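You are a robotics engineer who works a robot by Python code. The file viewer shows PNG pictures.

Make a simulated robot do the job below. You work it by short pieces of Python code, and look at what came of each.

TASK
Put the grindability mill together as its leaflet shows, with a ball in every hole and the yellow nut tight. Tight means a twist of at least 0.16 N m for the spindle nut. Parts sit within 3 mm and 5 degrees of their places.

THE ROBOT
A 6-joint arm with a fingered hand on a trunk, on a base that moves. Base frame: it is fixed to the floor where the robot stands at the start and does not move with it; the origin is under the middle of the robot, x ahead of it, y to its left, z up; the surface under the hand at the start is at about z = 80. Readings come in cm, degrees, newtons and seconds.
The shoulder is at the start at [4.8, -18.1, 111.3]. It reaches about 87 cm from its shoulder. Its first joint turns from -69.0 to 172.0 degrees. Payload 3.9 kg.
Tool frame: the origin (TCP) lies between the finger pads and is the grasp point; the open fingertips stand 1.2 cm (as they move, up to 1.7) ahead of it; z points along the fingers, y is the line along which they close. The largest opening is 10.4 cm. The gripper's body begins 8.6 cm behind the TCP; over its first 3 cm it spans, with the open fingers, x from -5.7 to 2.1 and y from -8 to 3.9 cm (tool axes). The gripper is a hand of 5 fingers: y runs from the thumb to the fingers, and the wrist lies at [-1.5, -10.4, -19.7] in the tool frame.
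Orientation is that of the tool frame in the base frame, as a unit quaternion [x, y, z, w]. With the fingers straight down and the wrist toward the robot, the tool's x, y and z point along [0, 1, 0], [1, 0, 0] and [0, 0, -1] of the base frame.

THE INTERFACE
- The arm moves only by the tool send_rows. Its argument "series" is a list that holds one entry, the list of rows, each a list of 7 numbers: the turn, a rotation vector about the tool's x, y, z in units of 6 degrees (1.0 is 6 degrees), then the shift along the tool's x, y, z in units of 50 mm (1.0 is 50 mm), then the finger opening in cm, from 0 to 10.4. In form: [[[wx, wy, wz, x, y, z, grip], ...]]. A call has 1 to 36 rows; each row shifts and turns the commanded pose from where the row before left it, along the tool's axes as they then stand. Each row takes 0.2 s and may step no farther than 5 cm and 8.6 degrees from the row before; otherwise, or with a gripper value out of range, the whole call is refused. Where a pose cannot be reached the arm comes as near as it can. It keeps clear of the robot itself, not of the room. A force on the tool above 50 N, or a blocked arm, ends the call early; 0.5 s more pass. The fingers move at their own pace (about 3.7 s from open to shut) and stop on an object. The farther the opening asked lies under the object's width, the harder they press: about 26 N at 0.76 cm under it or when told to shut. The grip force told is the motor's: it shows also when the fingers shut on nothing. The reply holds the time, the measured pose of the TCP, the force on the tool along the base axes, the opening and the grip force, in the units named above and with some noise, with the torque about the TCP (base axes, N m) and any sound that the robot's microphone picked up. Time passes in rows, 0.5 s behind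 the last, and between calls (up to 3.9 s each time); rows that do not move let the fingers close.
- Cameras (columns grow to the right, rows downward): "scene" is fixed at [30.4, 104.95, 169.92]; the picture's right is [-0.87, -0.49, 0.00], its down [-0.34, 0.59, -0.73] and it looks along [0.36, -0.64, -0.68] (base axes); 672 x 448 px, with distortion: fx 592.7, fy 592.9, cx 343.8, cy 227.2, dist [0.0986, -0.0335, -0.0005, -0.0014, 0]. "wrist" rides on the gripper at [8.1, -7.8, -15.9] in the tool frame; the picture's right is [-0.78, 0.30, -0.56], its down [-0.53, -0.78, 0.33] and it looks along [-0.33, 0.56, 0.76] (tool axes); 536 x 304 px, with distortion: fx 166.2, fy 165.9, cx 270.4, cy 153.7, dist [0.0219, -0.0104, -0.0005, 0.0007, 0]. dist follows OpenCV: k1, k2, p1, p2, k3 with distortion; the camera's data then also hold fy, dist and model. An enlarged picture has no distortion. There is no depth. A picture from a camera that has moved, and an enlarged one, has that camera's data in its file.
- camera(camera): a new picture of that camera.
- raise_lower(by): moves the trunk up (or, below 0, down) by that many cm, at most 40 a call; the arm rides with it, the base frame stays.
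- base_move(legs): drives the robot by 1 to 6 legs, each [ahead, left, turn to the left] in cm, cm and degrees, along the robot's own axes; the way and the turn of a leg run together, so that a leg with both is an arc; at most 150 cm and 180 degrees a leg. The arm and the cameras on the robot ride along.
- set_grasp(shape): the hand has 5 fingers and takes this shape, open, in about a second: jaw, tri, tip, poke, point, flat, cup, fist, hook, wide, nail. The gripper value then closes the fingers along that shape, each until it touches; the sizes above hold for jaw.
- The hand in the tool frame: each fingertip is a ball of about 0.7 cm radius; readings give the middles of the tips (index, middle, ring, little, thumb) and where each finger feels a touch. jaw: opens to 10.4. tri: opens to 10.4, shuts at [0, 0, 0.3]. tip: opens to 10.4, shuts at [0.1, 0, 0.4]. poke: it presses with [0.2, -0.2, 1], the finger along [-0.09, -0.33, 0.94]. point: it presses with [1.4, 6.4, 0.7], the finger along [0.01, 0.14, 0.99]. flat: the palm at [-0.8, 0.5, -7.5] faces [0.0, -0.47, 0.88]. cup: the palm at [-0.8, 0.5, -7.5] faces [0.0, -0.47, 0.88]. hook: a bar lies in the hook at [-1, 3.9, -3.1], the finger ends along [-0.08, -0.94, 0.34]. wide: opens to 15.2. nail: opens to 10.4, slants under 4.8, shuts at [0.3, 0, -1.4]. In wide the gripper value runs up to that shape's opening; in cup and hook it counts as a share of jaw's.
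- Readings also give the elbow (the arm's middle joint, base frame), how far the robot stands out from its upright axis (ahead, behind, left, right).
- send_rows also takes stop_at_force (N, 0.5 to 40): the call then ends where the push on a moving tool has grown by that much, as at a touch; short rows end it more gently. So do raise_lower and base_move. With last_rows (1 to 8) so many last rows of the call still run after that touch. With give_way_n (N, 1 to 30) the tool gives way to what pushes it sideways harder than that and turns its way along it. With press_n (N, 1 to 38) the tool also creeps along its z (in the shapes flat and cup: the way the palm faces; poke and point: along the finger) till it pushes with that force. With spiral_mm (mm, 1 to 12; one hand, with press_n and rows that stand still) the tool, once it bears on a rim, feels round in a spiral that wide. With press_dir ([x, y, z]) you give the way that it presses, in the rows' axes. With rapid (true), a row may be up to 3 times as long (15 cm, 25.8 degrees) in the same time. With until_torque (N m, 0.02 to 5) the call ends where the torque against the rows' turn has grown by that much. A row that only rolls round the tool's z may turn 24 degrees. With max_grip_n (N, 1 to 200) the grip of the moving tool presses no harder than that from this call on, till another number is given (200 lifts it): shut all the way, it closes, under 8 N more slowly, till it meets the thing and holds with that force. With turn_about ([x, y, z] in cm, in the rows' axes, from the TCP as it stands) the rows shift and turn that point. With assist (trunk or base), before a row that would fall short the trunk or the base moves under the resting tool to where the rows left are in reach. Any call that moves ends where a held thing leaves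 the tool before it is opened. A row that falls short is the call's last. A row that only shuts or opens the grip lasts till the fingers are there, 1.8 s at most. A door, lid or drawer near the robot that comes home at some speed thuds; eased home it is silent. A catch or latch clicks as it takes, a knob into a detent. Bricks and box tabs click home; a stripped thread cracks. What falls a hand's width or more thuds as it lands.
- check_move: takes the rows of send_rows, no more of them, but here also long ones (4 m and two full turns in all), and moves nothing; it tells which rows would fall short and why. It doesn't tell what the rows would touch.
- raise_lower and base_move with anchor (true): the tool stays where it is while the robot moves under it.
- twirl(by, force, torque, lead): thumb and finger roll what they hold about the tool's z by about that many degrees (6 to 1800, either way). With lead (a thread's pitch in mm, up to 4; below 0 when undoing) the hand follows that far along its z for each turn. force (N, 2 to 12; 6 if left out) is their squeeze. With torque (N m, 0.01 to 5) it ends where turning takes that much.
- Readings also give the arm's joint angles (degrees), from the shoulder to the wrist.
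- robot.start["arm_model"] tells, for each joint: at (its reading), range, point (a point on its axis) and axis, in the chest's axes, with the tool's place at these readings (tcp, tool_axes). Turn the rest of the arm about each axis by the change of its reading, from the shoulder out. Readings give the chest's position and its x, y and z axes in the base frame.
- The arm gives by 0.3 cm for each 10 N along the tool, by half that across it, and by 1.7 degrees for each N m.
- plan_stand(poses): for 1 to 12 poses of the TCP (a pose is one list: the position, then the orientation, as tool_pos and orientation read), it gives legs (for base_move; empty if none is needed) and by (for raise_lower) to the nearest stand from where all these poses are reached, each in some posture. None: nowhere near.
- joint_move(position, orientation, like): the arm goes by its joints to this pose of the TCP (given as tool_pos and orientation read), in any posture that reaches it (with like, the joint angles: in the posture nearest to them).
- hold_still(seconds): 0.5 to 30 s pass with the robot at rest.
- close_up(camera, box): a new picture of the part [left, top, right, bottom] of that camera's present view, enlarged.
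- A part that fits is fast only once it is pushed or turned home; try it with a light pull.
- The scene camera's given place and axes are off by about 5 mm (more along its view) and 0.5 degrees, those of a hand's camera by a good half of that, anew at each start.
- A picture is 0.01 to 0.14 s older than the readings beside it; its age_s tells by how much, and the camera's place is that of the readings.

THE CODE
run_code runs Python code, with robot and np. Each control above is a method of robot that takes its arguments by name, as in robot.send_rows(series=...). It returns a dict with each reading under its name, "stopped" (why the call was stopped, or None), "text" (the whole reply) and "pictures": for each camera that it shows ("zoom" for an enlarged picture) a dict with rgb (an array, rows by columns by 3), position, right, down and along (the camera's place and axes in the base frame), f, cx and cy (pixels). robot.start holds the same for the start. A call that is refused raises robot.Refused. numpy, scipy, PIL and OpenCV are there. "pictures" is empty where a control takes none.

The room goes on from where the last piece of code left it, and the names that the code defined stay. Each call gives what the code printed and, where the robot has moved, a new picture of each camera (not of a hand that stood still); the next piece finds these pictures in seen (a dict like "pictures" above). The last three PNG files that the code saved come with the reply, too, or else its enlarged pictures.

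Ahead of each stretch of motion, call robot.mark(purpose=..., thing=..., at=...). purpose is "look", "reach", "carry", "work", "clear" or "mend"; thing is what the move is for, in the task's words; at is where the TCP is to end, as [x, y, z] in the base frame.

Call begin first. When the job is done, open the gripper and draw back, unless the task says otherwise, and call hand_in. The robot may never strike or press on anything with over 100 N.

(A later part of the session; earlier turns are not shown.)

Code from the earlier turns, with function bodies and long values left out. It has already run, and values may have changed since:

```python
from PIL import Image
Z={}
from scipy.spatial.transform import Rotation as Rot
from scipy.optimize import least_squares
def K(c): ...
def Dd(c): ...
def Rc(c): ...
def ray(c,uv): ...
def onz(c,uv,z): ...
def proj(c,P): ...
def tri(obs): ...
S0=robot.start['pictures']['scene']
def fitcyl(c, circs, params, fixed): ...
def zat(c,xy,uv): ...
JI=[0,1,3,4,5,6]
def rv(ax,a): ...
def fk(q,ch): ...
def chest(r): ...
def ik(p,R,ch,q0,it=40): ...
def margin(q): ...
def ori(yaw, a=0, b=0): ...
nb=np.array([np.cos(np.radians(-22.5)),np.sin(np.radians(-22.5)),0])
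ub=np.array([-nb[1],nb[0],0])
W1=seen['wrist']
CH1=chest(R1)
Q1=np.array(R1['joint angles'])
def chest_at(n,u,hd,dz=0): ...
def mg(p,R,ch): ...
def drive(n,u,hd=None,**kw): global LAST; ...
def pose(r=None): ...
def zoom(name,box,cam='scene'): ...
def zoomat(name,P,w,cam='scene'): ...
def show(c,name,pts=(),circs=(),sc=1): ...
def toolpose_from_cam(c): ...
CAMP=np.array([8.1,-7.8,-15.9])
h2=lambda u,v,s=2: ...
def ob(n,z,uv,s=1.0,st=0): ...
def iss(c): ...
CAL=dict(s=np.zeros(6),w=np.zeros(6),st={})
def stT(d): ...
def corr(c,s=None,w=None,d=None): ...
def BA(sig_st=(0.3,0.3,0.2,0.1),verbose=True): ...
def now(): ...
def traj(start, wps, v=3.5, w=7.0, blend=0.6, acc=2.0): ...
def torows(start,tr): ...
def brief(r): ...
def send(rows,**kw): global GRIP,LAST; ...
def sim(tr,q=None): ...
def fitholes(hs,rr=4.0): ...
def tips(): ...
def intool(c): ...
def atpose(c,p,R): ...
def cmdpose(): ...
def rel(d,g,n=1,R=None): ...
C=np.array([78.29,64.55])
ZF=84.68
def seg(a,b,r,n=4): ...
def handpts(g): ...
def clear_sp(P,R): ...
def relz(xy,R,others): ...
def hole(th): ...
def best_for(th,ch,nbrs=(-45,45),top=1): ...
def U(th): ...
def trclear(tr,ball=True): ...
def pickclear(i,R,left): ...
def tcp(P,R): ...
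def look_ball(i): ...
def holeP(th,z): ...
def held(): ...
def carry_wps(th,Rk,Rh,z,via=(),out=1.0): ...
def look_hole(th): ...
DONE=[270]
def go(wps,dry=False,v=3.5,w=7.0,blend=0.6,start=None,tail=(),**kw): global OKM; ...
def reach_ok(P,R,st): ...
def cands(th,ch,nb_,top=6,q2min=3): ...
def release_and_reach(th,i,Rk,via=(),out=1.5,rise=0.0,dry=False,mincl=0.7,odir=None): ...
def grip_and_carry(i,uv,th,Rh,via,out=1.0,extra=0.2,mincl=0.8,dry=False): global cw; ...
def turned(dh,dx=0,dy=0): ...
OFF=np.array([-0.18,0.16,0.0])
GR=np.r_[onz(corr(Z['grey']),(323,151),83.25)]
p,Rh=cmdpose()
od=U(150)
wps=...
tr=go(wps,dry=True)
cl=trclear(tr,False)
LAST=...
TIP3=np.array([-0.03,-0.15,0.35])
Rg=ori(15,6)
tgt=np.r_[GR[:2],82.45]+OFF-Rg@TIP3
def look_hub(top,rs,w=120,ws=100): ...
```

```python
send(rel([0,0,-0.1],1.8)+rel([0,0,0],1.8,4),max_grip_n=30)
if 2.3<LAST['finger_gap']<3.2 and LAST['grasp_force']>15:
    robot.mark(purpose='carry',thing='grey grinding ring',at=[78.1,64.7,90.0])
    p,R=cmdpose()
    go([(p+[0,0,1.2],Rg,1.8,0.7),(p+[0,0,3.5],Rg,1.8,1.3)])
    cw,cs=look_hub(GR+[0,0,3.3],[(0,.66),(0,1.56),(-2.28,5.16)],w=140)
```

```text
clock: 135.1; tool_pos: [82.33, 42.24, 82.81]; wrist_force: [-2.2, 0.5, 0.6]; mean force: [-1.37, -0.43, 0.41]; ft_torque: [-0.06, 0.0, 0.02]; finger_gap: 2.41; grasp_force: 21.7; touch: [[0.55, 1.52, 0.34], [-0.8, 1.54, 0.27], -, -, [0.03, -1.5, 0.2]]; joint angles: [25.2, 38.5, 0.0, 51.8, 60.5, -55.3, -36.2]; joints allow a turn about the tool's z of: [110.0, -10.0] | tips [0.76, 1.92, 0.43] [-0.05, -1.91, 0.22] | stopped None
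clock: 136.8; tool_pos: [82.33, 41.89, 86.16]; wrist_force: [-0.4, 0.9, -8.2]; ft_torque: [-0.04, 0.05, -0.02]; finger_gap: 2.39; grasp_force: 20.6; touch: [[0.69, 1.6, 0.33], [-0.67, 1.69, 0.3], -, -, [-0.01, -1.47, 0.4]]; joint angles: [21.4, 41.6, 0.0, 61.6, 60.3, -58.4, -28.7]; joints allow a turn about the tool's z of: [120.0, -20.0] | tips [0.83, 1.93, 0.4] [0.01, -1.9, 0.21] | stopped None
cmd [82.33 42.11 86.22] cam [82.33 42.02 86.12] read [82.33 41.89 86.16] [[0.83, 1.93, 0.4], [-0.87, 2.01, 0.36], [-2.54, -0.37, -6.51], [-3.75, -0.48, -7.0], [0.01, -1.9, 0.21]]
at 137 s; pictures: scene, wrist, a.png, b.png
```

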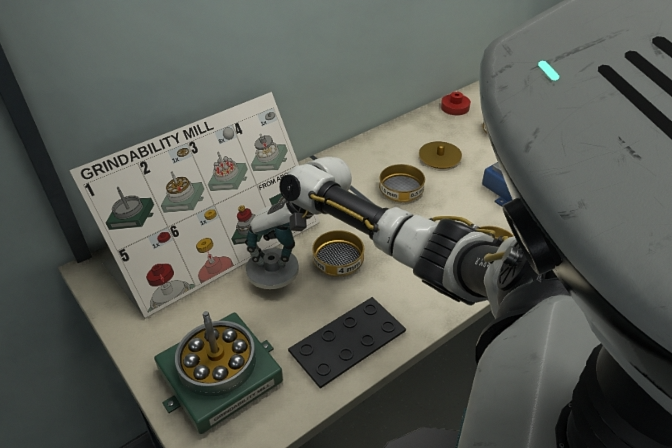

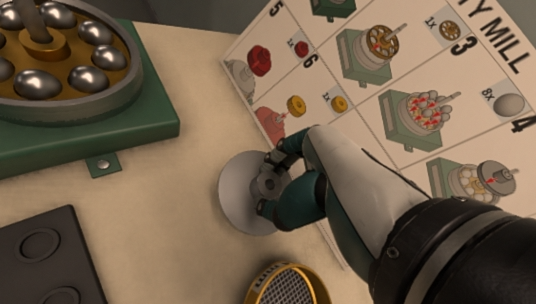

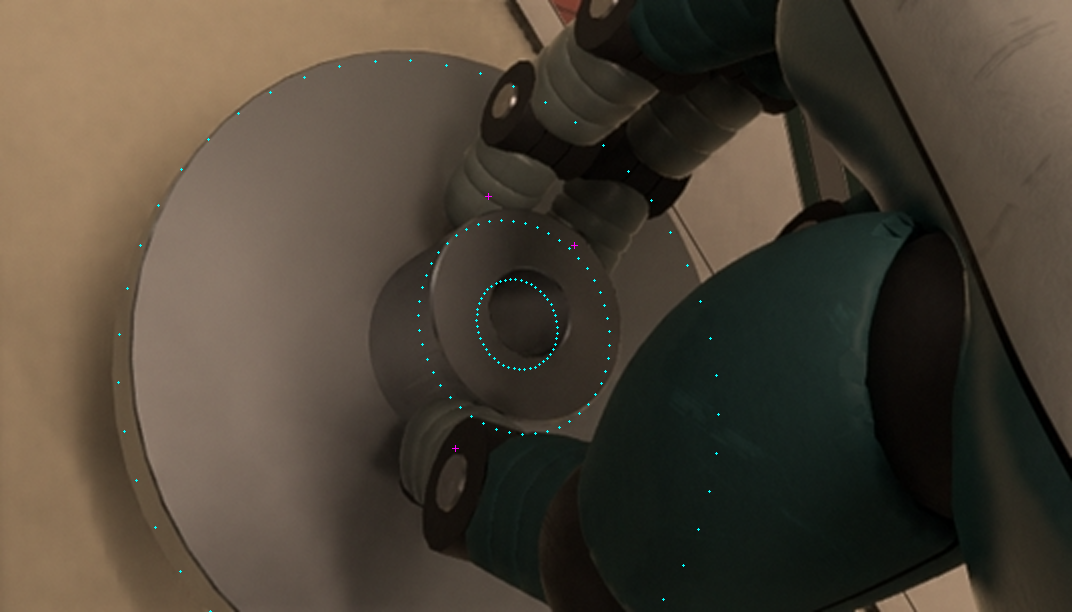

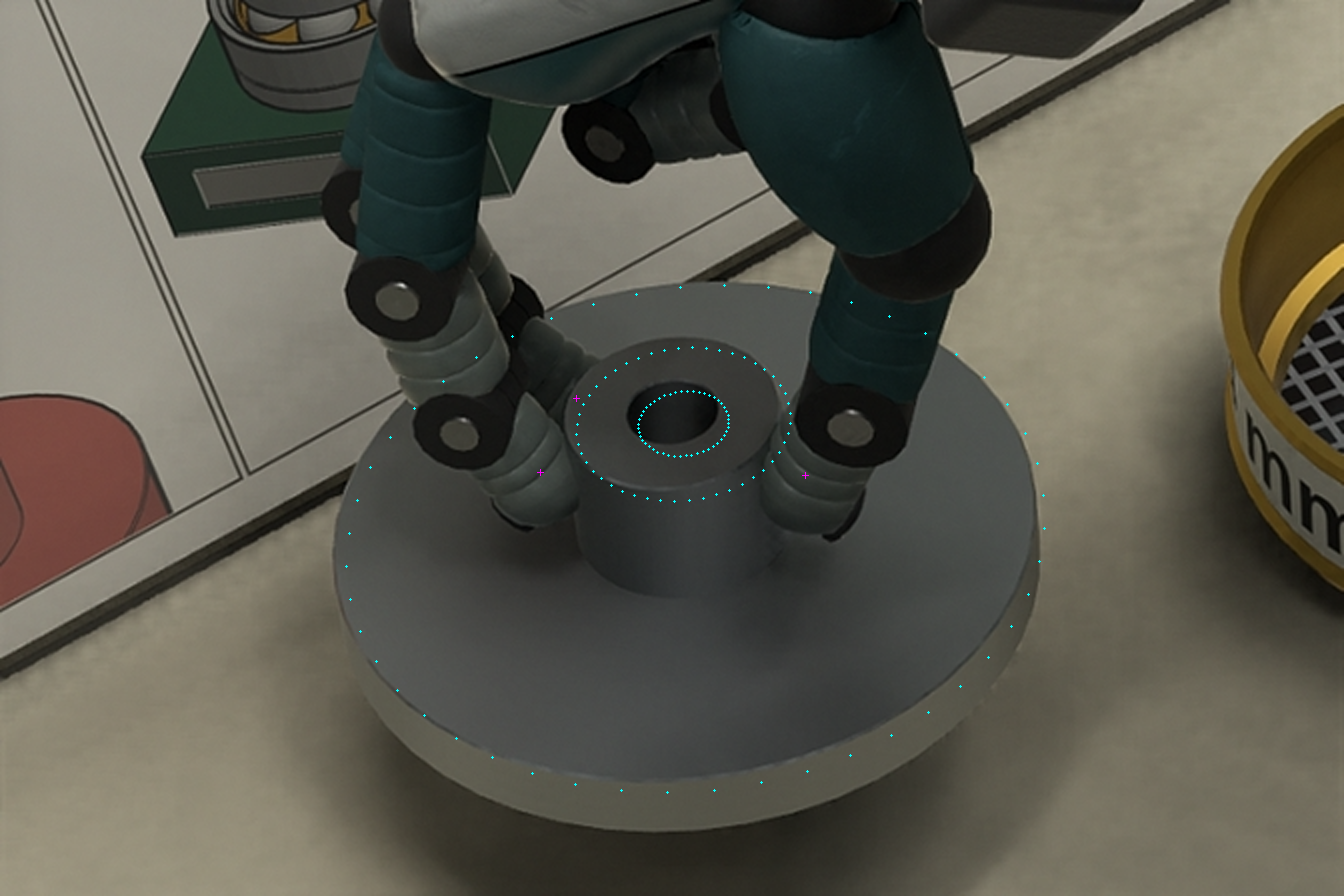

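```python
p,R=cmdpose();HT=R.T@(onz(cw,h2(529,313),p[2]+0.37)-p);print(HT)
Rp=ori(15,6);tgt=np.r_[C,101.15]+OFF-Rp@HT;print(tgt)
r=go([(np.array([81.7,45.5,94.5]),Rp,1.8,2.5),(np.array([80,55,101.6]),Rp,1.8,2.5),(tgt+[0.3,-2,0.5],Rp,1.8,2.3),(tgt,Rp,1.8,1.2)],blend=0.8)
cw,cs=look_hub(np.r_[C,101.15],[(0,.66),(0,1.56),(-2.28,5.16),(86.68-101.15,6.5)],w=200,ws=130)
p,R=cmdpose();cw2=atpose(zoomat('wscrew',(CAL['P']['screw']+np.r_[C,86])/2,130,'wrist'),p,R);show(cw2,'c',[CAL['P']['screw']+OFF],[(np.r_[C,86.68]+OFF,6.5)],sc=2)
```

```text
[-0.1   0.18 -0.38]
[ 77.9   64.8  100.78]
clock: 140.3; tool_pos: [77.66, 64.86, 100.82]; wrist_force: [0.2, -0.2, -8.5]; ft_torque: [-0.03, 0.03, -0.02]; finger_gap: 2.41; grasp_force: 20.7; touch: [[0.75, 1.53, 0.37], [-0.69, 1.56, 0.28], -, -, [0.11, -1.52, 0.3]]; joint angles: [13.6, 24.9, 0.0, 115.7, 30.5, -88.6, 9.1]; joints allow a turn about the tool's z of: [90.0, -80.0] | tips [0.83, 1.93, 0.4] [0.01, -1.9, 0.21] | stopped None
cmd [ 77.77  64.81 100.7 ] cam [ 77.74  64.7  100.68] read [ 77.66  64.86 100.82] [[0.83, 1.93, 0.4], [-0.75, 2.07, 0.34], [-2.54, -0.37, -6.51], [-3.75, -0.48, -7.0], [0.01, -1.9, 0.21]]
at 140 s; pictures: scene, wrist, a.png, b.png, c.png
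```

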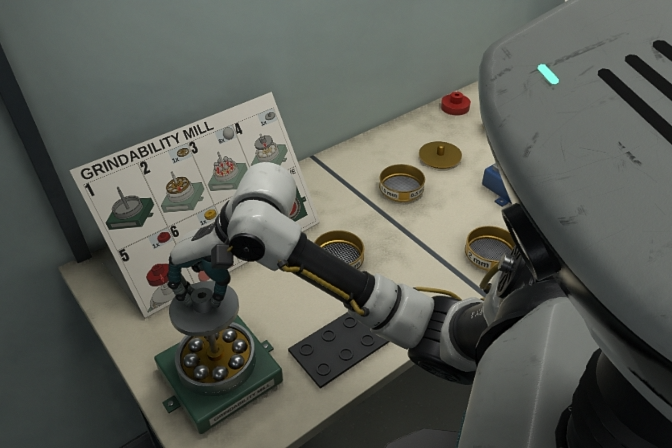

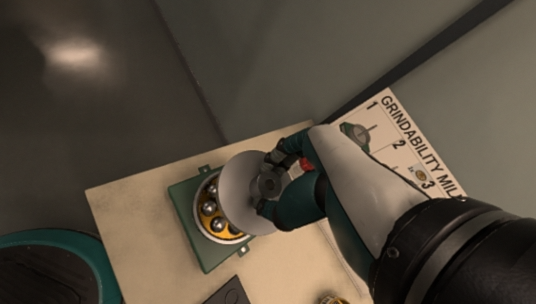

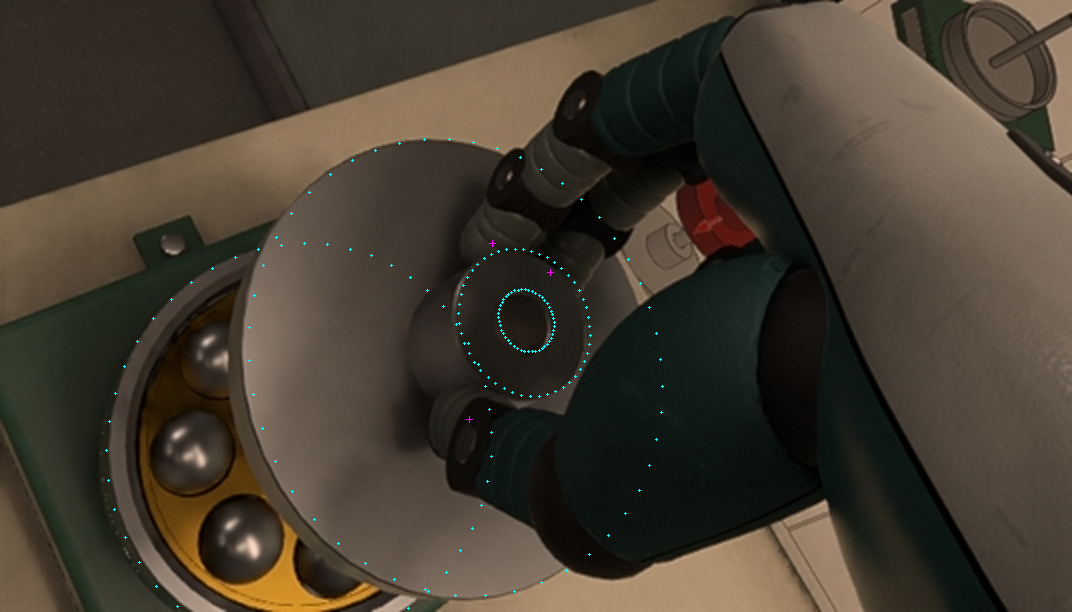

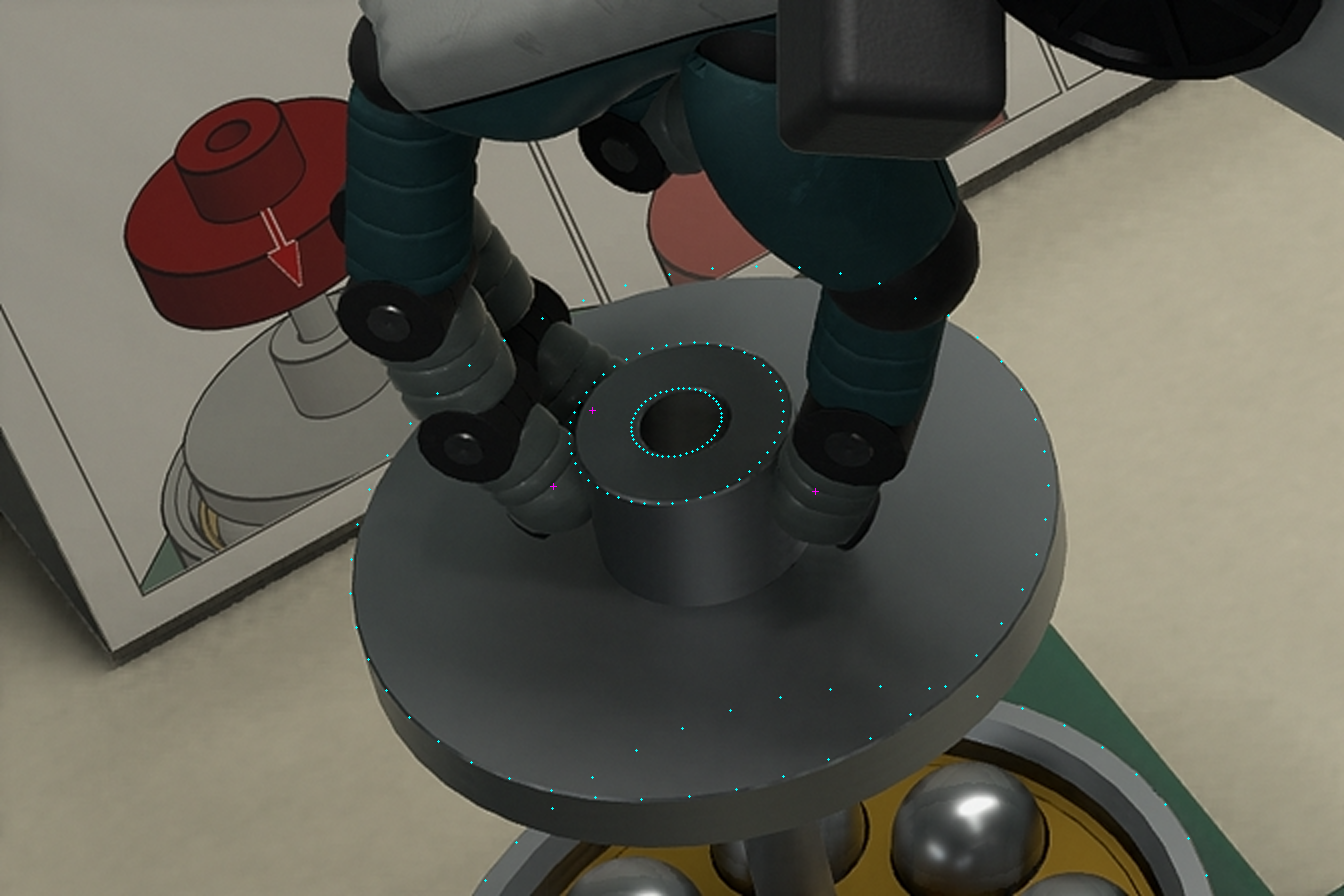

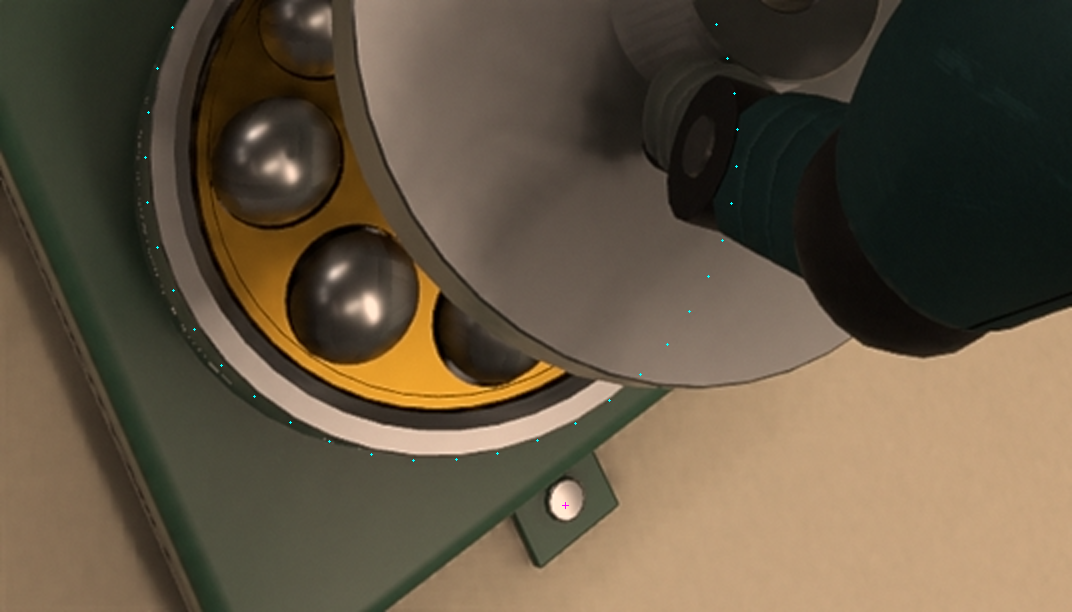

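```python
def circ_res(c,uv,ce,ax,rr,shift=0):
    d=ray(c,np.array([h2(*u) for u in uv]));o=c['position']+shift
    q=o+d*(((ce-o)@ax)/(d@ax))[:,None]-ce
    return np.linalg.norm(q,axis=1)-rr if rr>0 else q[:,:2].ravel()
def fit_held(sobs,wobs,wfix,z0):
    def f(x):
        ax=np.r_[x[3:5],1];ax/=np.linalg.norm(ax);res=[];sh=x[5:8]-OFF
        for c,dz,rr,uv in sobs:res+=list(circ_res(c,uv,x[:3]+dz*ax,ax,rr)/0.03)
        for c,dz,rr,uv in wobs:res+=list(circ_res(c,uv,x[:3]+dz*ax,ax,rr,sh)/0.06)
        for c,ce,rr,uv in wfix:res+=list(circ_res(c,uv,ce,np.array([0,0,1.]),rr,sh)/0.1)
        return np.r_[res,x[5:8]/[.2,.2,.12],(x[2]-z0)/0.2,x[3:5]/0.05]
    s=least_squares(f,np.r_[C,z0,0,0,0,0,0]);print('top',s.x[:3],'tilt deg',np.degrees(s.x[3:5]),'shift',s.x[5:],'cost',round(2*s.cost,1));return s.x
x=fit_held([(cs,0,0,[(685,422)]),(cs,-2.28,5.16,[(352,590),(385,470),(760,277),(1000,358),(1059,490),(1010,625),(860,750),(640,800),(470,765),(385,692)])],
 [(cw,0,0,[(523.5,320)]),(cw,-2.28,5.16,[(243,350),(275,235),(350,160),(435,139),(275,470),(350,558),(470,599),(540,582)])],
 [(cw2,CAL['P']['screw'],0,[(566,499)]),(cw2,np.r_[C,86.68],6.5,[(152,160),(165,60),(180,290),(260,393),(430,455),(560,426)])],101.07)
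bot=x[:2]-3.36*x[3:5];print('bottom - C',bot-C,'top - C',x[:2]-C)
```

```text
top [ 78.06  64.63 101.29] tilt deg [ 0.53 -1.29] shift [-0.14  0.06  0.11] cost 25.6
bottom - C [-0.26  0.15] top - C [-0.23  0.08]
at 140 s; pictures: none, as the robot has not moved
```

```python
R=pose()[1]
rows=rel([0.19,-0.07,-0.5],1.8,2)+rel([0,0,-3.2],1.8,8)+rel([0,0,-6.3],1.8,13)+rel([0,0,-1.0],1.8,4)
rows[0][:3]=[float(v) for v in R.T@np.array([-0.8,0,0])/6]
r=send(rows,stop_at_force=7)
p=cmdpose()[0]
cw,cs=look_hub(np.r_[C,p[2]+0.45],[(0,.66),(0,1.56),(-2.28,5.16)],w=200,ws=130)
```

```text
clock: 146.4; tool_pos: [77.97, 64.8, 90.19]; wrist_force: [-0.6, 1.5, -4.9]; ft_torque: [-0.01, 0.0, -0.03]; finger_gap: 2.43; grasp_force: 21.2; touch: [[0.55, 1.47, 0.22], [-0.58, 1.59, 0.41], -, -, [-0.09, -1.46, 0.37]]; joint angles: [7.9, 18.8, 0.0, 103.6, 24.7, -73.3, 0.6]; joints allow a turn about the tool's z of: [130.0, -100.0]; stopped in row 27: the force on the tool changed by as much as was asked; the commanded pose now lies on the row's line, as far along as the tool got | tips [0.84, 1.81, 0.25] [-0.11, -1.95, 0.31] | stopped stopped in row 27: the force on the tool changed by as much as was asked; the commanded pose now lies on the row's line, as far along as the tool got
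cmd [78.06 64.61 90.13] cam [78.08 64.7  90.33] read [77.97 64.8  90.19] [[0.84, 1.81, 0.25], [-0.82, 1.99, 0.33], [-2.54, -0.37, -6.51], [-3.75, -0.48, -7.0], [-0.11, -1.95, 0.31]]
at 146 s; pictures: scene, wrist, a.png, b.png
```

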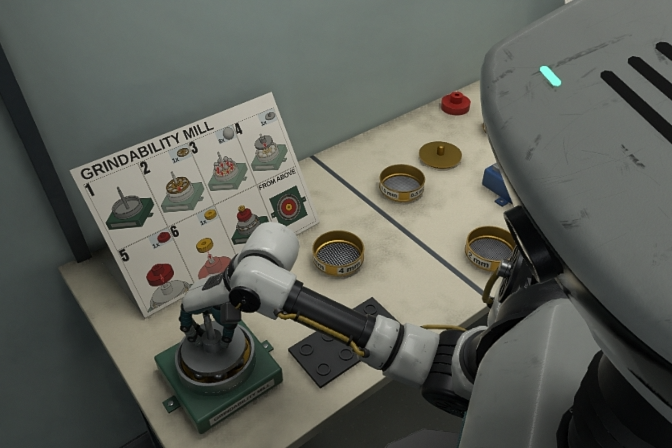

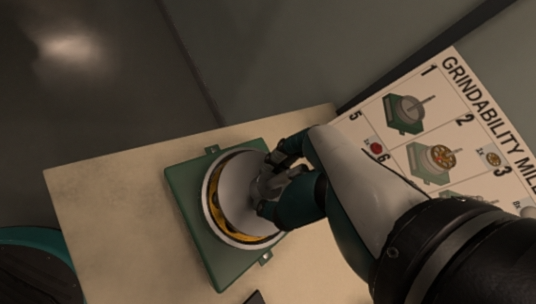

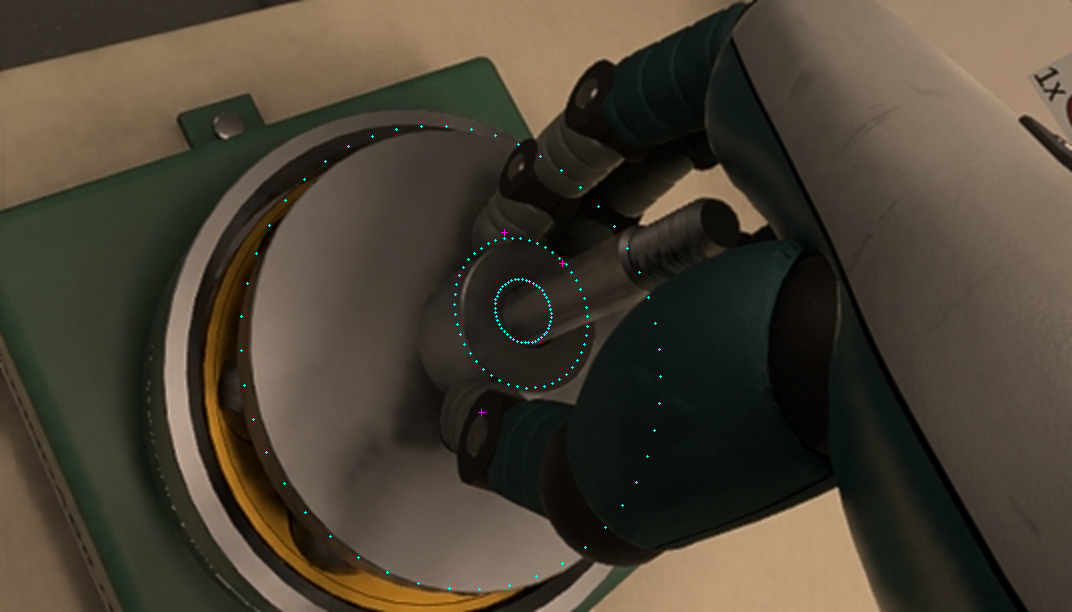

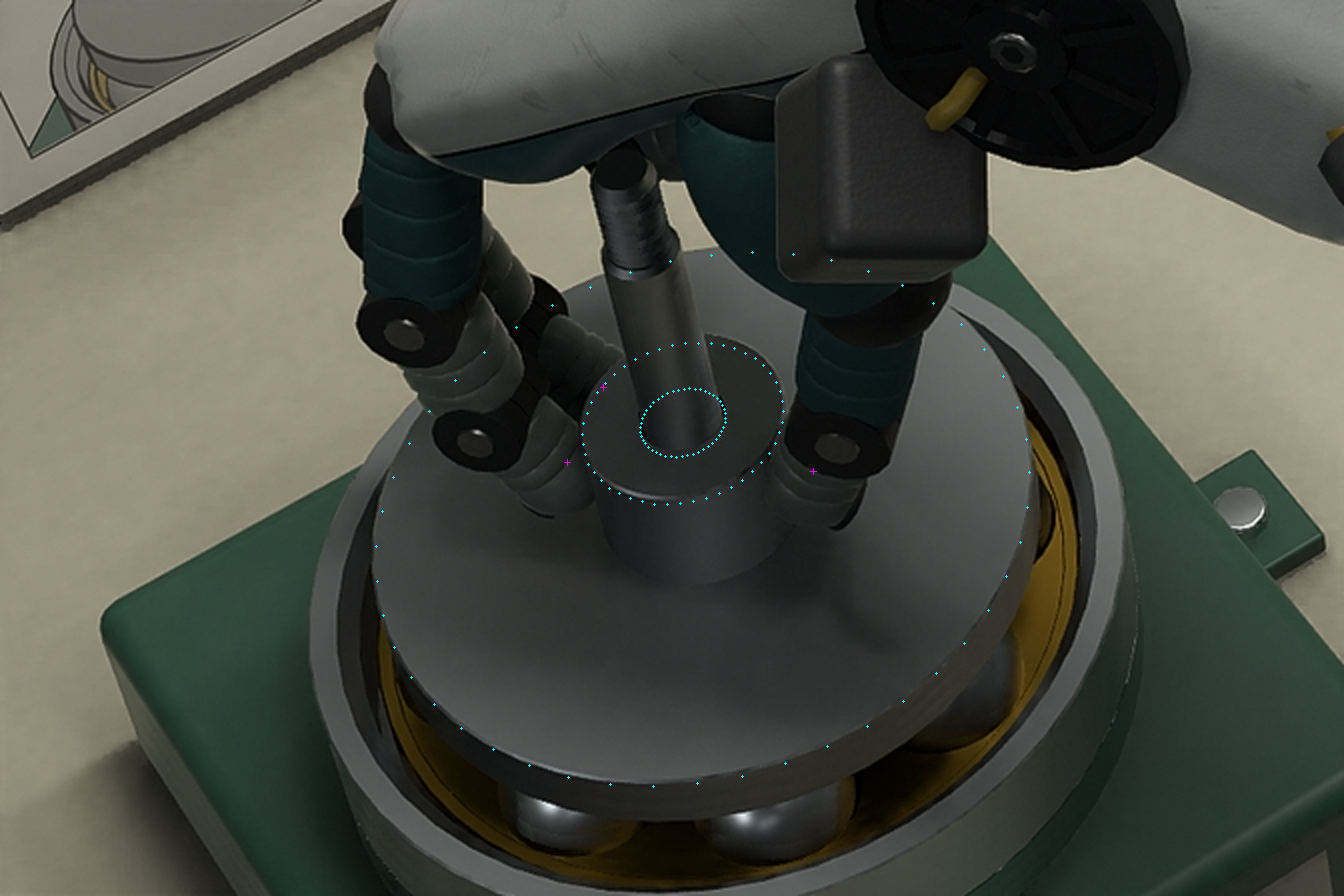

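```python
def NU(p): p=np.array(p);return np.stack([p@nb,p@ub,p[...,2]],-1)
print('back edge',NU(onz(corr(Z['red']),np.array([(0,240),(540,0)]),79.9)),NU(onz(corr(Z['wred']),np.array([(237,0),(420,248)]),79.9)),NU(onz(corr(Z['wred1']),np.array([(259,0),(528,305)]),79.9)))
print('front edge',NU(onz(corr(Z['shaker']),np.array([(672,334),(485,447)]),79.9)),NU(onz(corr(Z['robot']),np.array([(241,121),(0,283)]),79.9)))
c=corr(Z['shaker']);w=corr(W1)
t1=tri([(c,(319,93)),(w,(55,229))]);print(t1)
for foot,top in [((266,312),(319,93)),((375,248),(436,35))]:
    for zf in (85,85.8):
        p=onz(c,foot,zf);print(NU(p),zat(c,p,top))
c=corr(Z['right2'])
print('leaflet2 front-left',NU(onz(c,(219,211),79.9)),'plate back-left',NU(onz(c,(0,104),80.1)),'tube',NU(onz(c,(395,298),79.9)))
c=corr(S0);a=onz(c,(146,316),79.9);print('leaflet1 foot',NU(a));d=ray(c,(70,168));o=c['position'];t=((a-o)@ub)/(d@ub);print('top',NU(o+t*d))
RED=np.array([75.47,-37.92,84.02]);NUT=np.array([55.72,-60.65,81.45]);print(NU(RED),NU(NUT))
```

```text
back edge [[ 90.72  -0.57  79.9 ]
 [ 90.63 -20.36  79.9 ]] [[ 90.74   1.04  79.9 ]
 [ 90.74 -14.4   79.9 ]] [[ 90.97   2.6   79.9 ]
 [ 92.87 -23.62  79.9 ]]
front edge [[ 28.7  -21.51  79.9 ]
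 [ 30.05   4.13  79.9 ]] [[29.13 39.55 79.9 ]
 [29.62 66.45 79.9 ]]
(array([ 48.42, -24.35,  98.21]), [3.4075593242312503, 3.4075593242312308])
[49.16 10.12 85.  ] (105.99, array([0.84, 0.21]))
[48.58 11.04 85.8 ] (106.59, array([0.84, 0.21]))
[49.27 -4.71 85.  ] (105.82, array([1.42, 0.42]))
[48.69 -3.65 85.8 ] (106.42, array([1.42, 0.42]))
leaflet2 front-left [ 68.13 -40.72  79.9 ] plate back-left [ 86.88 -40.6   80.1 ] tube [ 54.38 -40.46  79.9 ]
leaflet1 foot [67.91 94.29 79.9 ]
top [ 87.02  94.29 103.67]
[84.24 -6.15 84.02] [ 74.69 -34.71  81.45]
at 146 s; pictures: none, as the robot has not moved
```

```python
RODS=[49*nb+10.5*ub,49*nb-4.3*ub];TUBE=54.4*nb-40.5*ub
def armpts(q,ch,g=4.8):
    P,R,pts,_=fk(q,ch);sh,el,wr=pts[1],pts[2],pts[4]
    S=seg(sh,el,5.5,8)+seg(el,wr,5.0,10)+[np.r_[el,6.5],np.r_[wr,5.5]]+seg(wr,P+R@[-1.5,-6,-14],3.8,5)+[np.r_[P+R@CAMP,2.5]]
    H=handpts(g);return np.r_[np.array(S),np.c_[H[:,:3]@R.T+P,H[:,3]]]
def roomclear(q,ch,g=4.8):
    S=armpts(q,ch,g);Q=S[:,:3];r=S[:,3];N=NU(Q)
    rod=min((np.hypot(np.hypot(*(Q-o)[:,:2].T),np.maximum(Q[:,2]-106.5,0))-r-.4).min() for o in RODS)
    tube=(np.hypot(np.maximum(np.hypot(*(Q-TUBE)[:,:2].T)-3.3,0),np.maximum(Q[:,2]-93,0))-r).min()
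    wall=(90.7-N[:,0]-r).min()
    a=np.array([68,79.9]);d=np.array([19.1,23.8]);t=np.clip((N[:,[0,2]]-a)@d/(d@d),0,1)
    lf=(np.hypot(np.linalg.norm(N[:,[0,2]]-a-t[:,None]*d,axis=1),np.maximum(N[:,1]+40.6,0))-r).min()
    return np.array([rod,tube,wall,lf])
for hd in (9,20,32):
  for u in (-8,0,6):
    for y,a in [(-22,0),(-22,6),(-10,0)]:
        ch=chest_at(1,u,hd);R=ori(y,a);q,e=ik(RED+[0,0,-.5],R,ch,Q1,80)
        print(hd,u,y,a,q[JI].round(),round(e,1),roomclear(q,ch),NU(fk(q,ch)[2][2]).round())
```

```text
9 -8 -22 0 [ 62.  10.   2. -10. -28.  27.] 8.1 [ 4.78 27.5   8.64 28.78] [ 40. -12. 120.]
9 -8 -22 6 [ 62.  12.   2.  -2. -27.  24.] 7.5 [ 5.59 26.24  8.25 27.68] [ 40. -13. 120.]
9 -8 -10 0 [ 63.  12.   2.   2. -27.   7.] 7.6 [ 5.93 26.4   8.58 28.01] [ 40. -13. 121.]
9 0 -22 0 [ 61.  16.   2.  -2. -27.  18.] 6.8 [ 3.32 29.15  7.5  29.66] [ 41.  -7. 120.]
9 0 -22 6 [ 61.  18.   2.   7. -27.  13.] 6.3 [ 3.93 27.61  7.33 28.55] [ 41.  -8. 121.]
9 0 -10 0 [ 62.  18.   2.  11. -28.  -3.] 6.5 [ 4.3  27.78  7.74 28.94] [ 41.  -8. 121.]
9 6 -22 0 [ 60.  21.   3.   5. -28.  10.] 6.4 [ 2.84 29.93  7.11 30.25] [ 41.  -4. 120.]
9 6 -22 6 [ 60.  22.   4.  15. -28.   5.] 6.2 [ 3.02 28.37  7.09 29.23] [ 41.  -5. 120.]
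9 6 -10 0 [ 61.  22.   2.  19. -29. -12.] 6.3 [ 3.62 28.59  7.63 29.75] [ 42.  -5. 121.]
20 -8 -22 0 [ 57.  21.   5.  -4. -30.  28.] 5.8 [ 3.98 28.3   6.28 29.3 ] [ 42. -11. 119.]
20 -8 -22 6 [ 56.  22.   7.   5. -29.  24.] 5.3 [ 4.7  26.94  5.91 28.16] [ 42. -11. 119.]
20 -8 -10 0 [ 58.  22.   5.   9. -28.   6.] 5.3 [ 5.2  27.33  6.39 28.41] [ 43. -11. 119.]
20 0 -22 0 [ 52.  27.  10.   6. -30.  20.] 4.5 [ 2.16 29.6   5.   29.58] [ 42.  -7. 118.]
20 0 -22 6 [ 52.  29.  11.  16. -30.  14.] 4.5 [ 2.68 28.14  4.94 28.55] [ 43.  -8. 118.]
20 0 -10 0 [ 54.  29.   9.  20. -31.  -4.] 4.7 [ 3.25 28.48  5.49 28.75] [ 43.  -7. 118.]
20 6 -22 0 [ 56.  32.   2.  14. -27.   8.] 4.1 [ 3.45 30.62  5.23 30.24] [ 44.  -2. 120.]
20 6 -22 6 [ 49.  34.  14.  26. -31.   6.] 4.2 [ 1.66 28.79  4.72 28.99] [ 43.  -5. 117.]
20 6 -10 0 [ 50.  34.  13.  30. -33. -11.] 4.9 [ 2.25 29.09  5.42 29.13] [ 43.  -4. 118.]
32 -8 -22 0 [ 39.  33.  27.   8. -40.  32.] 2.7 [ 2.45 26.65  4.35 29.46] [ 42. -12. 113.]
32 -8 -22 6 [ 38.  35.  27.  16. -37.  30.] 2.4 [ 3.62 25.45  3.92 27.99] [ 43. -13. 114.]
32 -8 -10 0 [ 39.  35.  27.  20. -38.  13.] 2.7 [ 3.79 25.69  4.34 27.99] [ 43. -13. 114.]
32 0 -22 0 [ 46.  39.   9.  17. -29.  18.] 1.4 [ 2.81 30.2   2.91 29.11] [ 45.  -5. 117.]
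32 0 -22 6 [ 46.  41.   8.  30. -28.  10.] 1.2 [ 3.5  28.69  2.89 27.57] [ 45.  -6. 118.]
32 0 -10 0 [ 38.  42.  22.  33. -35.   1.] 1.9 [ 2.25 27.92  3.32 27.67] [ 44.  -8. 115.]
32 6 -22 0 [ 43.  44.   8.  29. -28.   8.] 1.3 [ 3.11 30.68  2.91 29.21] [ 45.  -2. 118.]
32 6 -22 6 [ 41.  46.  11.  42. -30.   1.] 1.7 [ 2.91 28.97  3.12 27.83] [ 45.  -3. 118.]
32 6 -10 0 [ 48.  46.   3.  46. -29. -21.] 2.1 [ 4.49 29.15  4.03 28.23] [ 46.  -2. 120.]
at 146 s; pictures: none, as the robot has not moved
```

```python
def chest_at(n,u,hd,dz=0):
    Rz=Rot.from_euler('z',hd,degrees=True).as_matrix();s=-dz/21.3
    return (n*nb+u*ub+Rz@np.array([-2.8+3.74*s,-0.03,133.06+dz]),Rz@Rot.from_euler('y',8.15*s,degrees=True).as_matrix()@CH1[1])
def P7(p,R): return [float(v) for v in np.r_[p,Rot.from_matrix(R).as_quat()]]
r_=robot.plan_stand(poses=[P7(RED+[0,0,-.5],ori(-15,5)),P7(RED+[0,0,8],ori(-15,5))]);print(r_['text'],LAST['robot x, y, heading'])
out=[]
for dz in (0,-10,-20):
 for n in (1,6):
  for hd in (9,25,40,55):
   best=None
   for u in (-24,-18,-12,-6,0):
    for y,a in [(-22,0),(-22,8),(-10,0),(-10,8),(0,0)]:
        ch=chest_at(n,u,hd,dz);R=ori(y,a);q,e=ik(RED+[0,0,-.5],R,ch,Q1,60)
        if e>0.1:continue
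        rc=roomclear(q,ch);sc_=min(rc[0],8)+min(q[3],50)/5
        if best is None or sc_>best[0]:best=(sc_,u,y,a,q[JI].round(),rc,NU(fk(q,ch)[2][2]).round())
   print(dz,n,hd,best and best[1:])
Image.fromarray(np.clip((Z['robot']['rgb']/255.)**0.5*255,0,255).astype('uint8')).save('a.png')
Image.fromarray(np.clip((S0['rgb']/255.)**0.45*255,0,255).astype('uint8')).resize((1344,896)).save('b.png')
```

```text
legs: [[-22.5, -75.0, 0.0]]
by: -30.0 [25.31, 86.24, 8.9]
0 1 9 None
0 1 25 None
0 1 40 (0, -22, 8, array([ 20.,  51.,  29.,  44., -32.,  23.]), array([ 2.98, 26.32,  1.75, 26.18]), array([ 45., -10., 115.]))
0 1 55 (-6, -22, 8, array([-17.,  61.,  45.,  52., -24.,  57.]), array([ 8.3 , 24.3 ,  1.75, 26.18]), array([ 46., -17., 117.]))
0 6 9 None
0 6 25 (-6, -10, 8, array([ 34.,  33.,  39.,  29., -41.,  11.]), array([ 6.55, 22.15,  1.86, 23.95]), array([ 45., -16., 112.]))
0 6 40 (-12, -22, 8, array([ 12.,  43.,  54.,  19., -44.,  53.]), array([10.19, 17.26,  1.74, 26.18]), array([ 46., -23., 110.]))
0 6 55 (-24, -22, 8, array([  6.,  48.,  52.,  19., -44.,  68.]), array([13.5 , 15.15,  1.74, 25.56]), array([ 49., -27., 111.]))
-10 1 9 None
-10 1 25 (-6, -10, 8, array([ 43.,  39.,  45.,  31., -54.,  11.]), array([ 5.93, 19.45,  1.85, 23.94]), array([ 44., -16., 105.]))
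-10 1 40 (-18, -22, 8, array([ 32.,  45.,  53.,  20., -56.,  45.]), array([ 9.92, 13.43,  1.75, 26.19]), array([ 45., -23., 104.]))
-10 1 55 (-24, -22, 8, array([  6.,  62.,  59.,  35., -51.,  65.]), array([13.79, 11.43,  1.75, 24.86]), array([ 48., -28., 108.]))
-10 6 9 (-6, -10, 8, array([ 49.,  19.,  49.,  16., -58.,   9.]), array([ 5.79, 18.76,  1.85, 23.94]), array([ 44., -16., 103.]))
-10 6 25 (-18, -22, 8, array([ 41.,  24.,  56.,   3., -62.,  40.]), array([ 9.43, 12.76,  1.75, 26.18]), array([ 45., -22., 101.]))
-10 6 40 (-24, -22, 0, array([ 34.,  35.,  58.,   3., -68.,  49.]), array([10.7 , 10.08,  1.76, 26.54]), array([ 47., -24., 101.]))
-10 6 55 (-24, -22, 0, array([ -5.,  65.,  75.,  31., -62.,  77.]), array([15.5 , 10.33,  1.75, 23.78]), array([ 53., -31., 109.]))
-20 1 9 (-6, -10, 8, array([ 66.,  21.,  44.,  16., -66.,   6.]), array([ 4.4 , 18.94,  1.85, 23.94]), array([ 44., -14.,  99.]))
-20 1 25 (-18, -22, 8, array([ 57.,  28.,  54.,   6., -70.,  33.]), array([ 8.04, 13.4 ,  1.74, 26.18]), array([ 45., -20.,  96.]))
-20 1 40 (-24, -22, 0, array([ 50.,  41.,  56.,   6., -75.,  40.]), array([ 8.86, 11.03,  1.75, 26.35]), array([ 47., -21.,  96.]))
-20 1 55 None
-20 6 9 (-18, -10, 8, array([ 62.,   8.,  54.,   3., -71.,  17.]), array([ 9.01, 12.69,  1.85, 23.94]), array([ 46., -20.,  96.]))
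-20 6 25 (-24, -22, 0, array([ 57.,  18.,  58., -10., -78.,  36.]), array([ 8.39, 11.63,  1.75, 26.  ]), array([ 47., -20.,  94.]))
-20 6 40 (-24, -22, 0, array([ 37.,  43.,  76.,  10., -84.,  48.]), array([12.57,  5.39,  1.75, 19.89]), array([ 51., -26.,  93.]))
-20 6 55 None
at 146 s; pictures: scene, wrist, a.png, b.png
```

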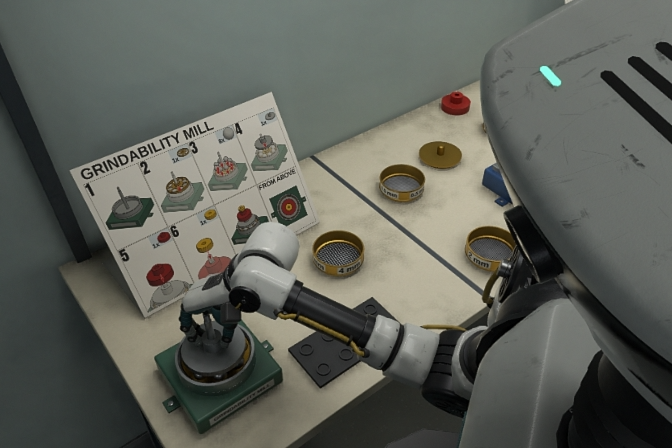

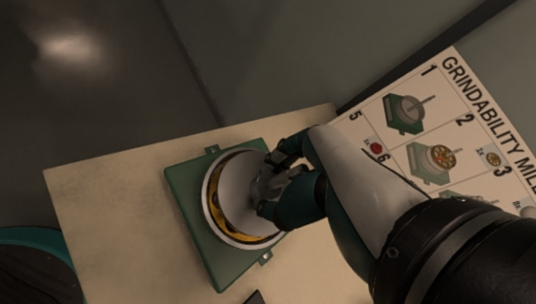

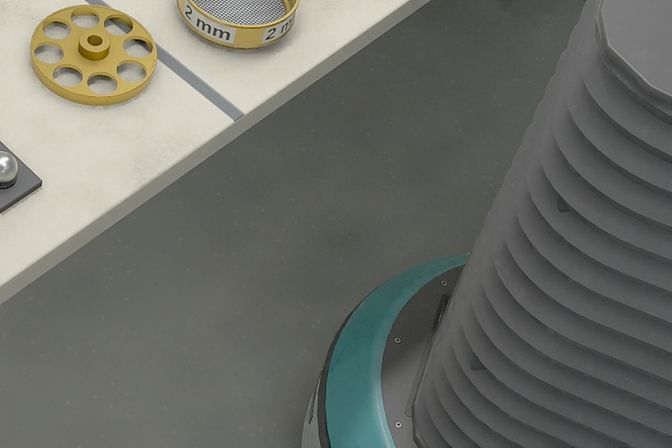

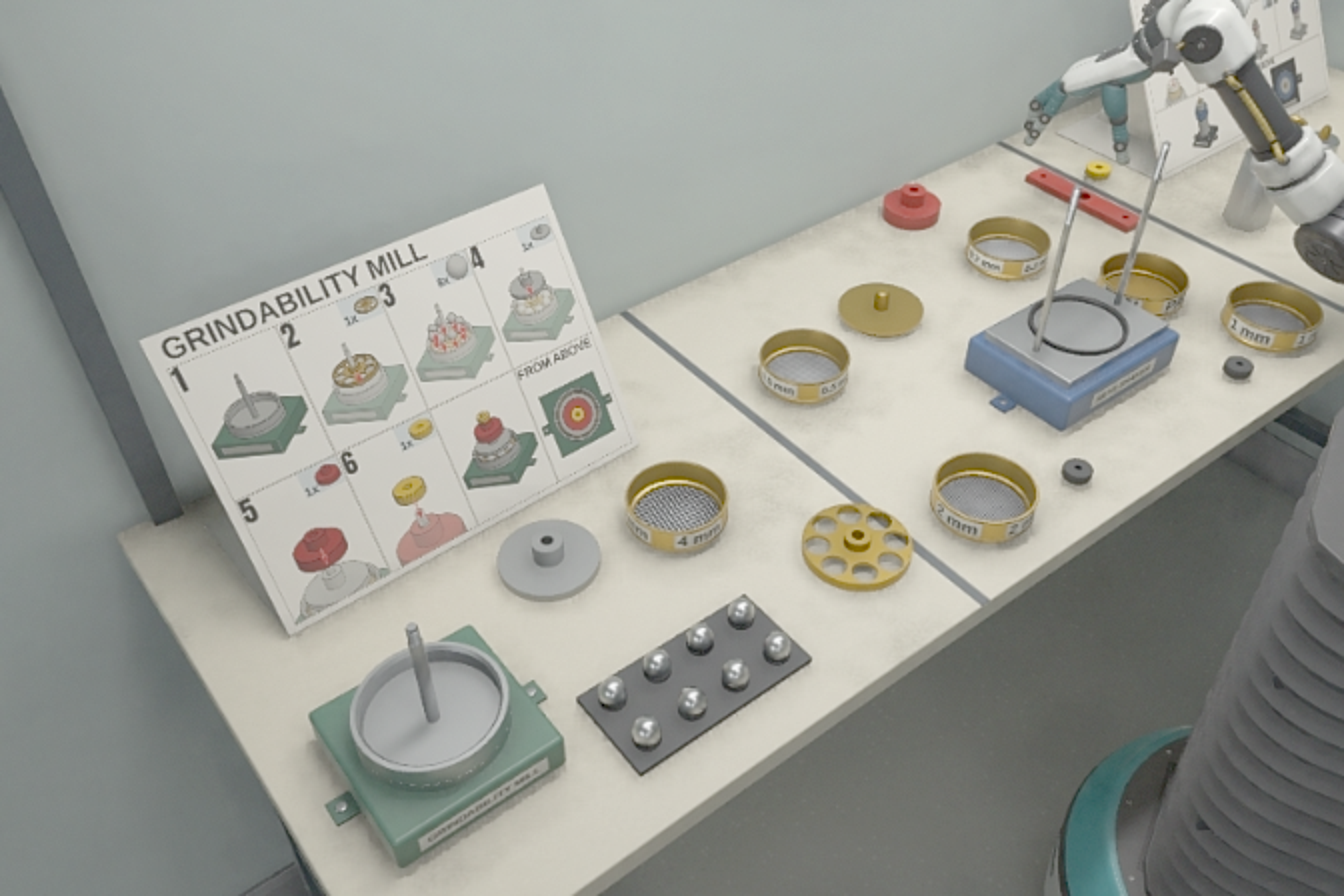

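```python
c=corr(S0)
for uv in [(655,258),(630,310),(600,365),(578,412),(666,222),(672,207),(648,255)]:
    d=ray(c,uv);o=c['position'];t=-(o[:2]@d[:2])/(d[:2]@d[:2]);q=o+t*d;print(uv,NU(q),np.hypot(*q[:2]).round(1))
for n in (5,7,9):
  for hd in (25,32,40):
   for u in (-8,-12,-16):
    for y,a in [(-15,8)]:
        ch=chest_at(n,u,hd,0);R=ori(y,a);q,e=ik(RED+[0,0,-.5],R,ch,Q1,60)
        if e>0.1:continue
        print(n,hd,u,q[JI].round(),roomclear(q,ch),NU(fk(q,ch)[2][2]).round())
import glob;print(sorted(glob.glob('*'))[:200])
```

```text
(655, 258) [16.98  4.85 80.44] 17.7
(630, 310) [16.75  4.74 63.81] 17.4
(600, 365) [17.18  4.95 42.06] 17.9
(578, 412) [17.    4.86 19.95] 17.7
(666, 222) [18.02  5.35 90.  ] 18.8
(672, 207) [18.24  5.46 93.79] 19.0
(648, 255) [18.23  5.46 80.7 ] 19.0
5 25 -8 [ 41.  30.  28.  20. -36.  17.] [ 5.75 23.77  1.79 24.86] [ 45. -15. 114.]
5 32 -8 [ 26.  38.  43.  26. -40.  27.] [ 7.4  21.25  1.79 24.86] [ 45. -18. 111.]
5 32 -12 [ 33.  34.  37.  20. -39.  27.] [ 7.75 21.33  1.79 24.86] [ 45. -18. 112.]
5 32 -16 [ 41.  30.  26.  14. -36.  27.] [ 8.05 22.31  1.79 24.86] [ 46. -18. 114.]
5 40 -8 [  8.  48.  53.  34. -38.  39.] [10.   19.22  1.79 24.86] [ 46. -21. 112.]
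5 40 -12 [ 16.  44.  49.  28. -40.  39.] [10.13 18.48  1.79 24.86] [ 46. -22. 111.]
5 40 -16 [ 24.  39.  43.  22. -40.  38.] [10.09 18.5   1.79 24.86] [ 46. -22. 111.]
7 25 -8 [ 31.  30.  44.  19. -43.  25.] [ 7.2  20.81  1.79 24.86] [ 45. -18. 110.]
7 25 -12 [ 37.  26.  38.  13. -41.  26.] [ 7.75 20.95  1.79 24.86] [ 45. -18. 111.]
7 25 -16 [ 44.  22.  26.   7. -36.  28.] [ 8.36 21.91  1.79 24.86] [ 46. -18. 113.]
7 32 -8 [ 18.  39.  54.  25. -43.  34.] [ 9.37 18.27  1.78 24.86] [ 45. -21. 110.]
7 32 -12 [ 24.  35.  49.  19. -43.  34.] [ 9.6  17.95  1.79 24.86] [ 45. -21. 109.]
7 32 -16 [ 31.  30.  43.  13. -42.  34.] [ 9.74 18.26  1.79 24.86] [ 46. -21. 110.]
7 40 -8 [  1.  49.  61.  31. -39.  48.] [11.96 17.22  1.79 24.86] [ 47. -24. 112.]
7 40 -12 [  8.  45.  58.  26. -42.  46.] [12.05 16.03  1.78 24.86] [ 47. -24. 110.]
7 40 -16 [ 16.  40.  53.  20. -43.  44.] [11.98 15.57  1.78 24.86] [ 47. -24. 110.]
9 25 -8 [ 24.  31.  54.  18. -46.  30.] [ 8.8  18.05  1.78 24.86] [ 45. -20. 108.]
9 25 -12 [ 29.  26.  49.  12. -45.  31.] [ 9.18 17.89  1.78 24.86] [ 45. -21. 109.]
9 25 -16 [ 35.  22.  42.   7. -43.  32.] [ 9.53 18.24  1.79 24.86] [ 46. -21. 110.]
9 32 -8 [ 12.  40.  62.  23. -45.  40.] [10.98 15.95  1.8  24.87] [ 46. -23. 109.]
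9 32 -12 [ 18.  35.  58.  18. -46.  39.] [11.13 15.42  1.79 24.86] [ 46. -23. 108.]
9 32 -16 [ 24.  30.  53.  12. -46.  39.] [11.2  15.42  1.78 24.86] [ 46. -23. 108.]
9 40 -8 [ -6.  51.  68.  29. -39.  56.] [13.67 15.93  1.79 24.76] [ 48. -26. 112.]
9 40 -12 [  2.  46.  65.  24. -43.  53.] [13.7  14.29  1.78 24.58] [ 48. -27. 110.]
9 40 -16 [ 10.  41.  61.  19. -46.  50.] [13.61 13.42  1.78 24.53] [ 48. -27. 109.]
['a.png', 'b.png', 'c.png', 'now.json', 'pics', 'printed.txt']
at 146 s; pictures: none, as the robot has not moved
```

```python
def fromNU(n,u,z): return n*nb+u*ub+[0,0,z]
def base_now():
    ch=chest(LAST);h=LAST['robot x, y, heading'][2];o=np.r_[LAST['robot x, y, heading'][:2],0];return o,h
def to_now(P,R,n,u,hd):
    o,h=base_now();Rz=Rot.from_euler('z',h-hd,degrees=True).as_matrix()
    return o+Rz@(P-fromNU(n,u,0)),Rz@R
def drive_clear(q,n,u,hd):
    o,h=base_now();t=fromNU(n,u,0);d=Rot.from_euler('z',-h,degrees=True).apply(t-o);th=np.radians(hd-h)+1e-6
    V=lambda a:np.array([[np.sin(a),-(1-np.cos(a))],[1-np.cos(a),np.sin(a)]])/th
    v=np.linalg.solve(V(th),d[:2]);out=[]
    for s in np.linspace(0.001,1,30):
        p=o+Rot.from_euler('z',h,degrees=True).apply(np.r_[V(th*s)@v,0]);N=NU(p)
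        out.append(np.r_[N[:2],roomclear(q,chest_at(N[0],N[1],h+s*(hd-h)))])
    return np.array(out)
ST_RED=(4.5,-9,38)
Pt,Rt=to_now(fromNU(69,-13,112.5),ori(-12,8),*ST_RED);print(Pt,NU(Pt))
p,R=cmdpose()
wps=[(p+1.0*U(-75)+[0,0,2.2],R,5.2,1.5),(p+6*U(-75)+[0,0,7],ori(10,7),5.2,2.8),(Pt,Rt,4.8)]
tr=go(wps,dry=True);s=sim(tr);print(s[:,:8]);q=np.insert(s[-1,:6],2,0);print(NU(s[-1,8:]));dc=drive_clear(q,*ST_RED);print(dc[:,2:].min(0),dc[:,0].min(),dc[:,0].max())
```

```text
[ 62.24  33.21 112.5 ] [ 44.79  54.5  112.5 ]
16 would fall short: row 8, 9, 10, 11, 12, 13, 14, 15, 16 (row 8: the arm can't take that pose from this posture; short by 0.3 cm and 0.0 degrees; the last pose is in reach with the trunk moved by -35.0 cm; with assist the robot looks for a place from which the rows are in reach)
[[   8.27   19.66  102.72   25.76  -72.98    0.53    0.01   41.28]
 [   8.73   21.29  103.75   27.11  -74.18    1.52    0.     40.25]
 [   9.38   24.47  104.73   29.66  -75.27    3.86    0.     39.27]
 [  10.12   28.92  105.27   33.2   -75.8     7.24    0.     38.73]
 [   9.72   34.12  106.5    36.59  -75.55   11.85    0.     37.5 ]
 [   5.81   41.44  110.13   39.24  -73.3    20.08    0.     33.87]
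 [  -1.38   52.39  114.49   41.98  -67.69   32.03    0.     29.51]
 [ -17.31   74.69  118.15   44.06  -51.04   54.03    0.01   25.85]
 [ -18.     76.11  122.64   51.39  -54.14   54.94    8.78   21.36]
 [ -15.97   76.11  125.79   55.64  -59.8    56.63   13.53   18.21]
 [ -13.74   76.11  128.12   57.11  -66.65   60.76   16.38   15.88]
 [ -11.35   76.11  129.25   56.03  -74.66   66.69   17.26   14.75]
 [  -8.53   76.11  128.68   52.86  -83.71   73.27   16.28   15.32]
 [  -4.89   76.11  126.87   50.33  -93.11   78.61   15.27   17.13]
 [  -1.9    76.11  126.23   50.79 -100.31   82.29   15.94   14.69]
 [  -0.73   76.11  126.11   51.28 -103.07   83.8    16.37   11.93]]
[ 19.97  48.68 125.19]
[ 4.5  26.61 23.71 37.25] -10.841132022597005 4.499999999999994
at 146 s; pictures: scene, wrist
```

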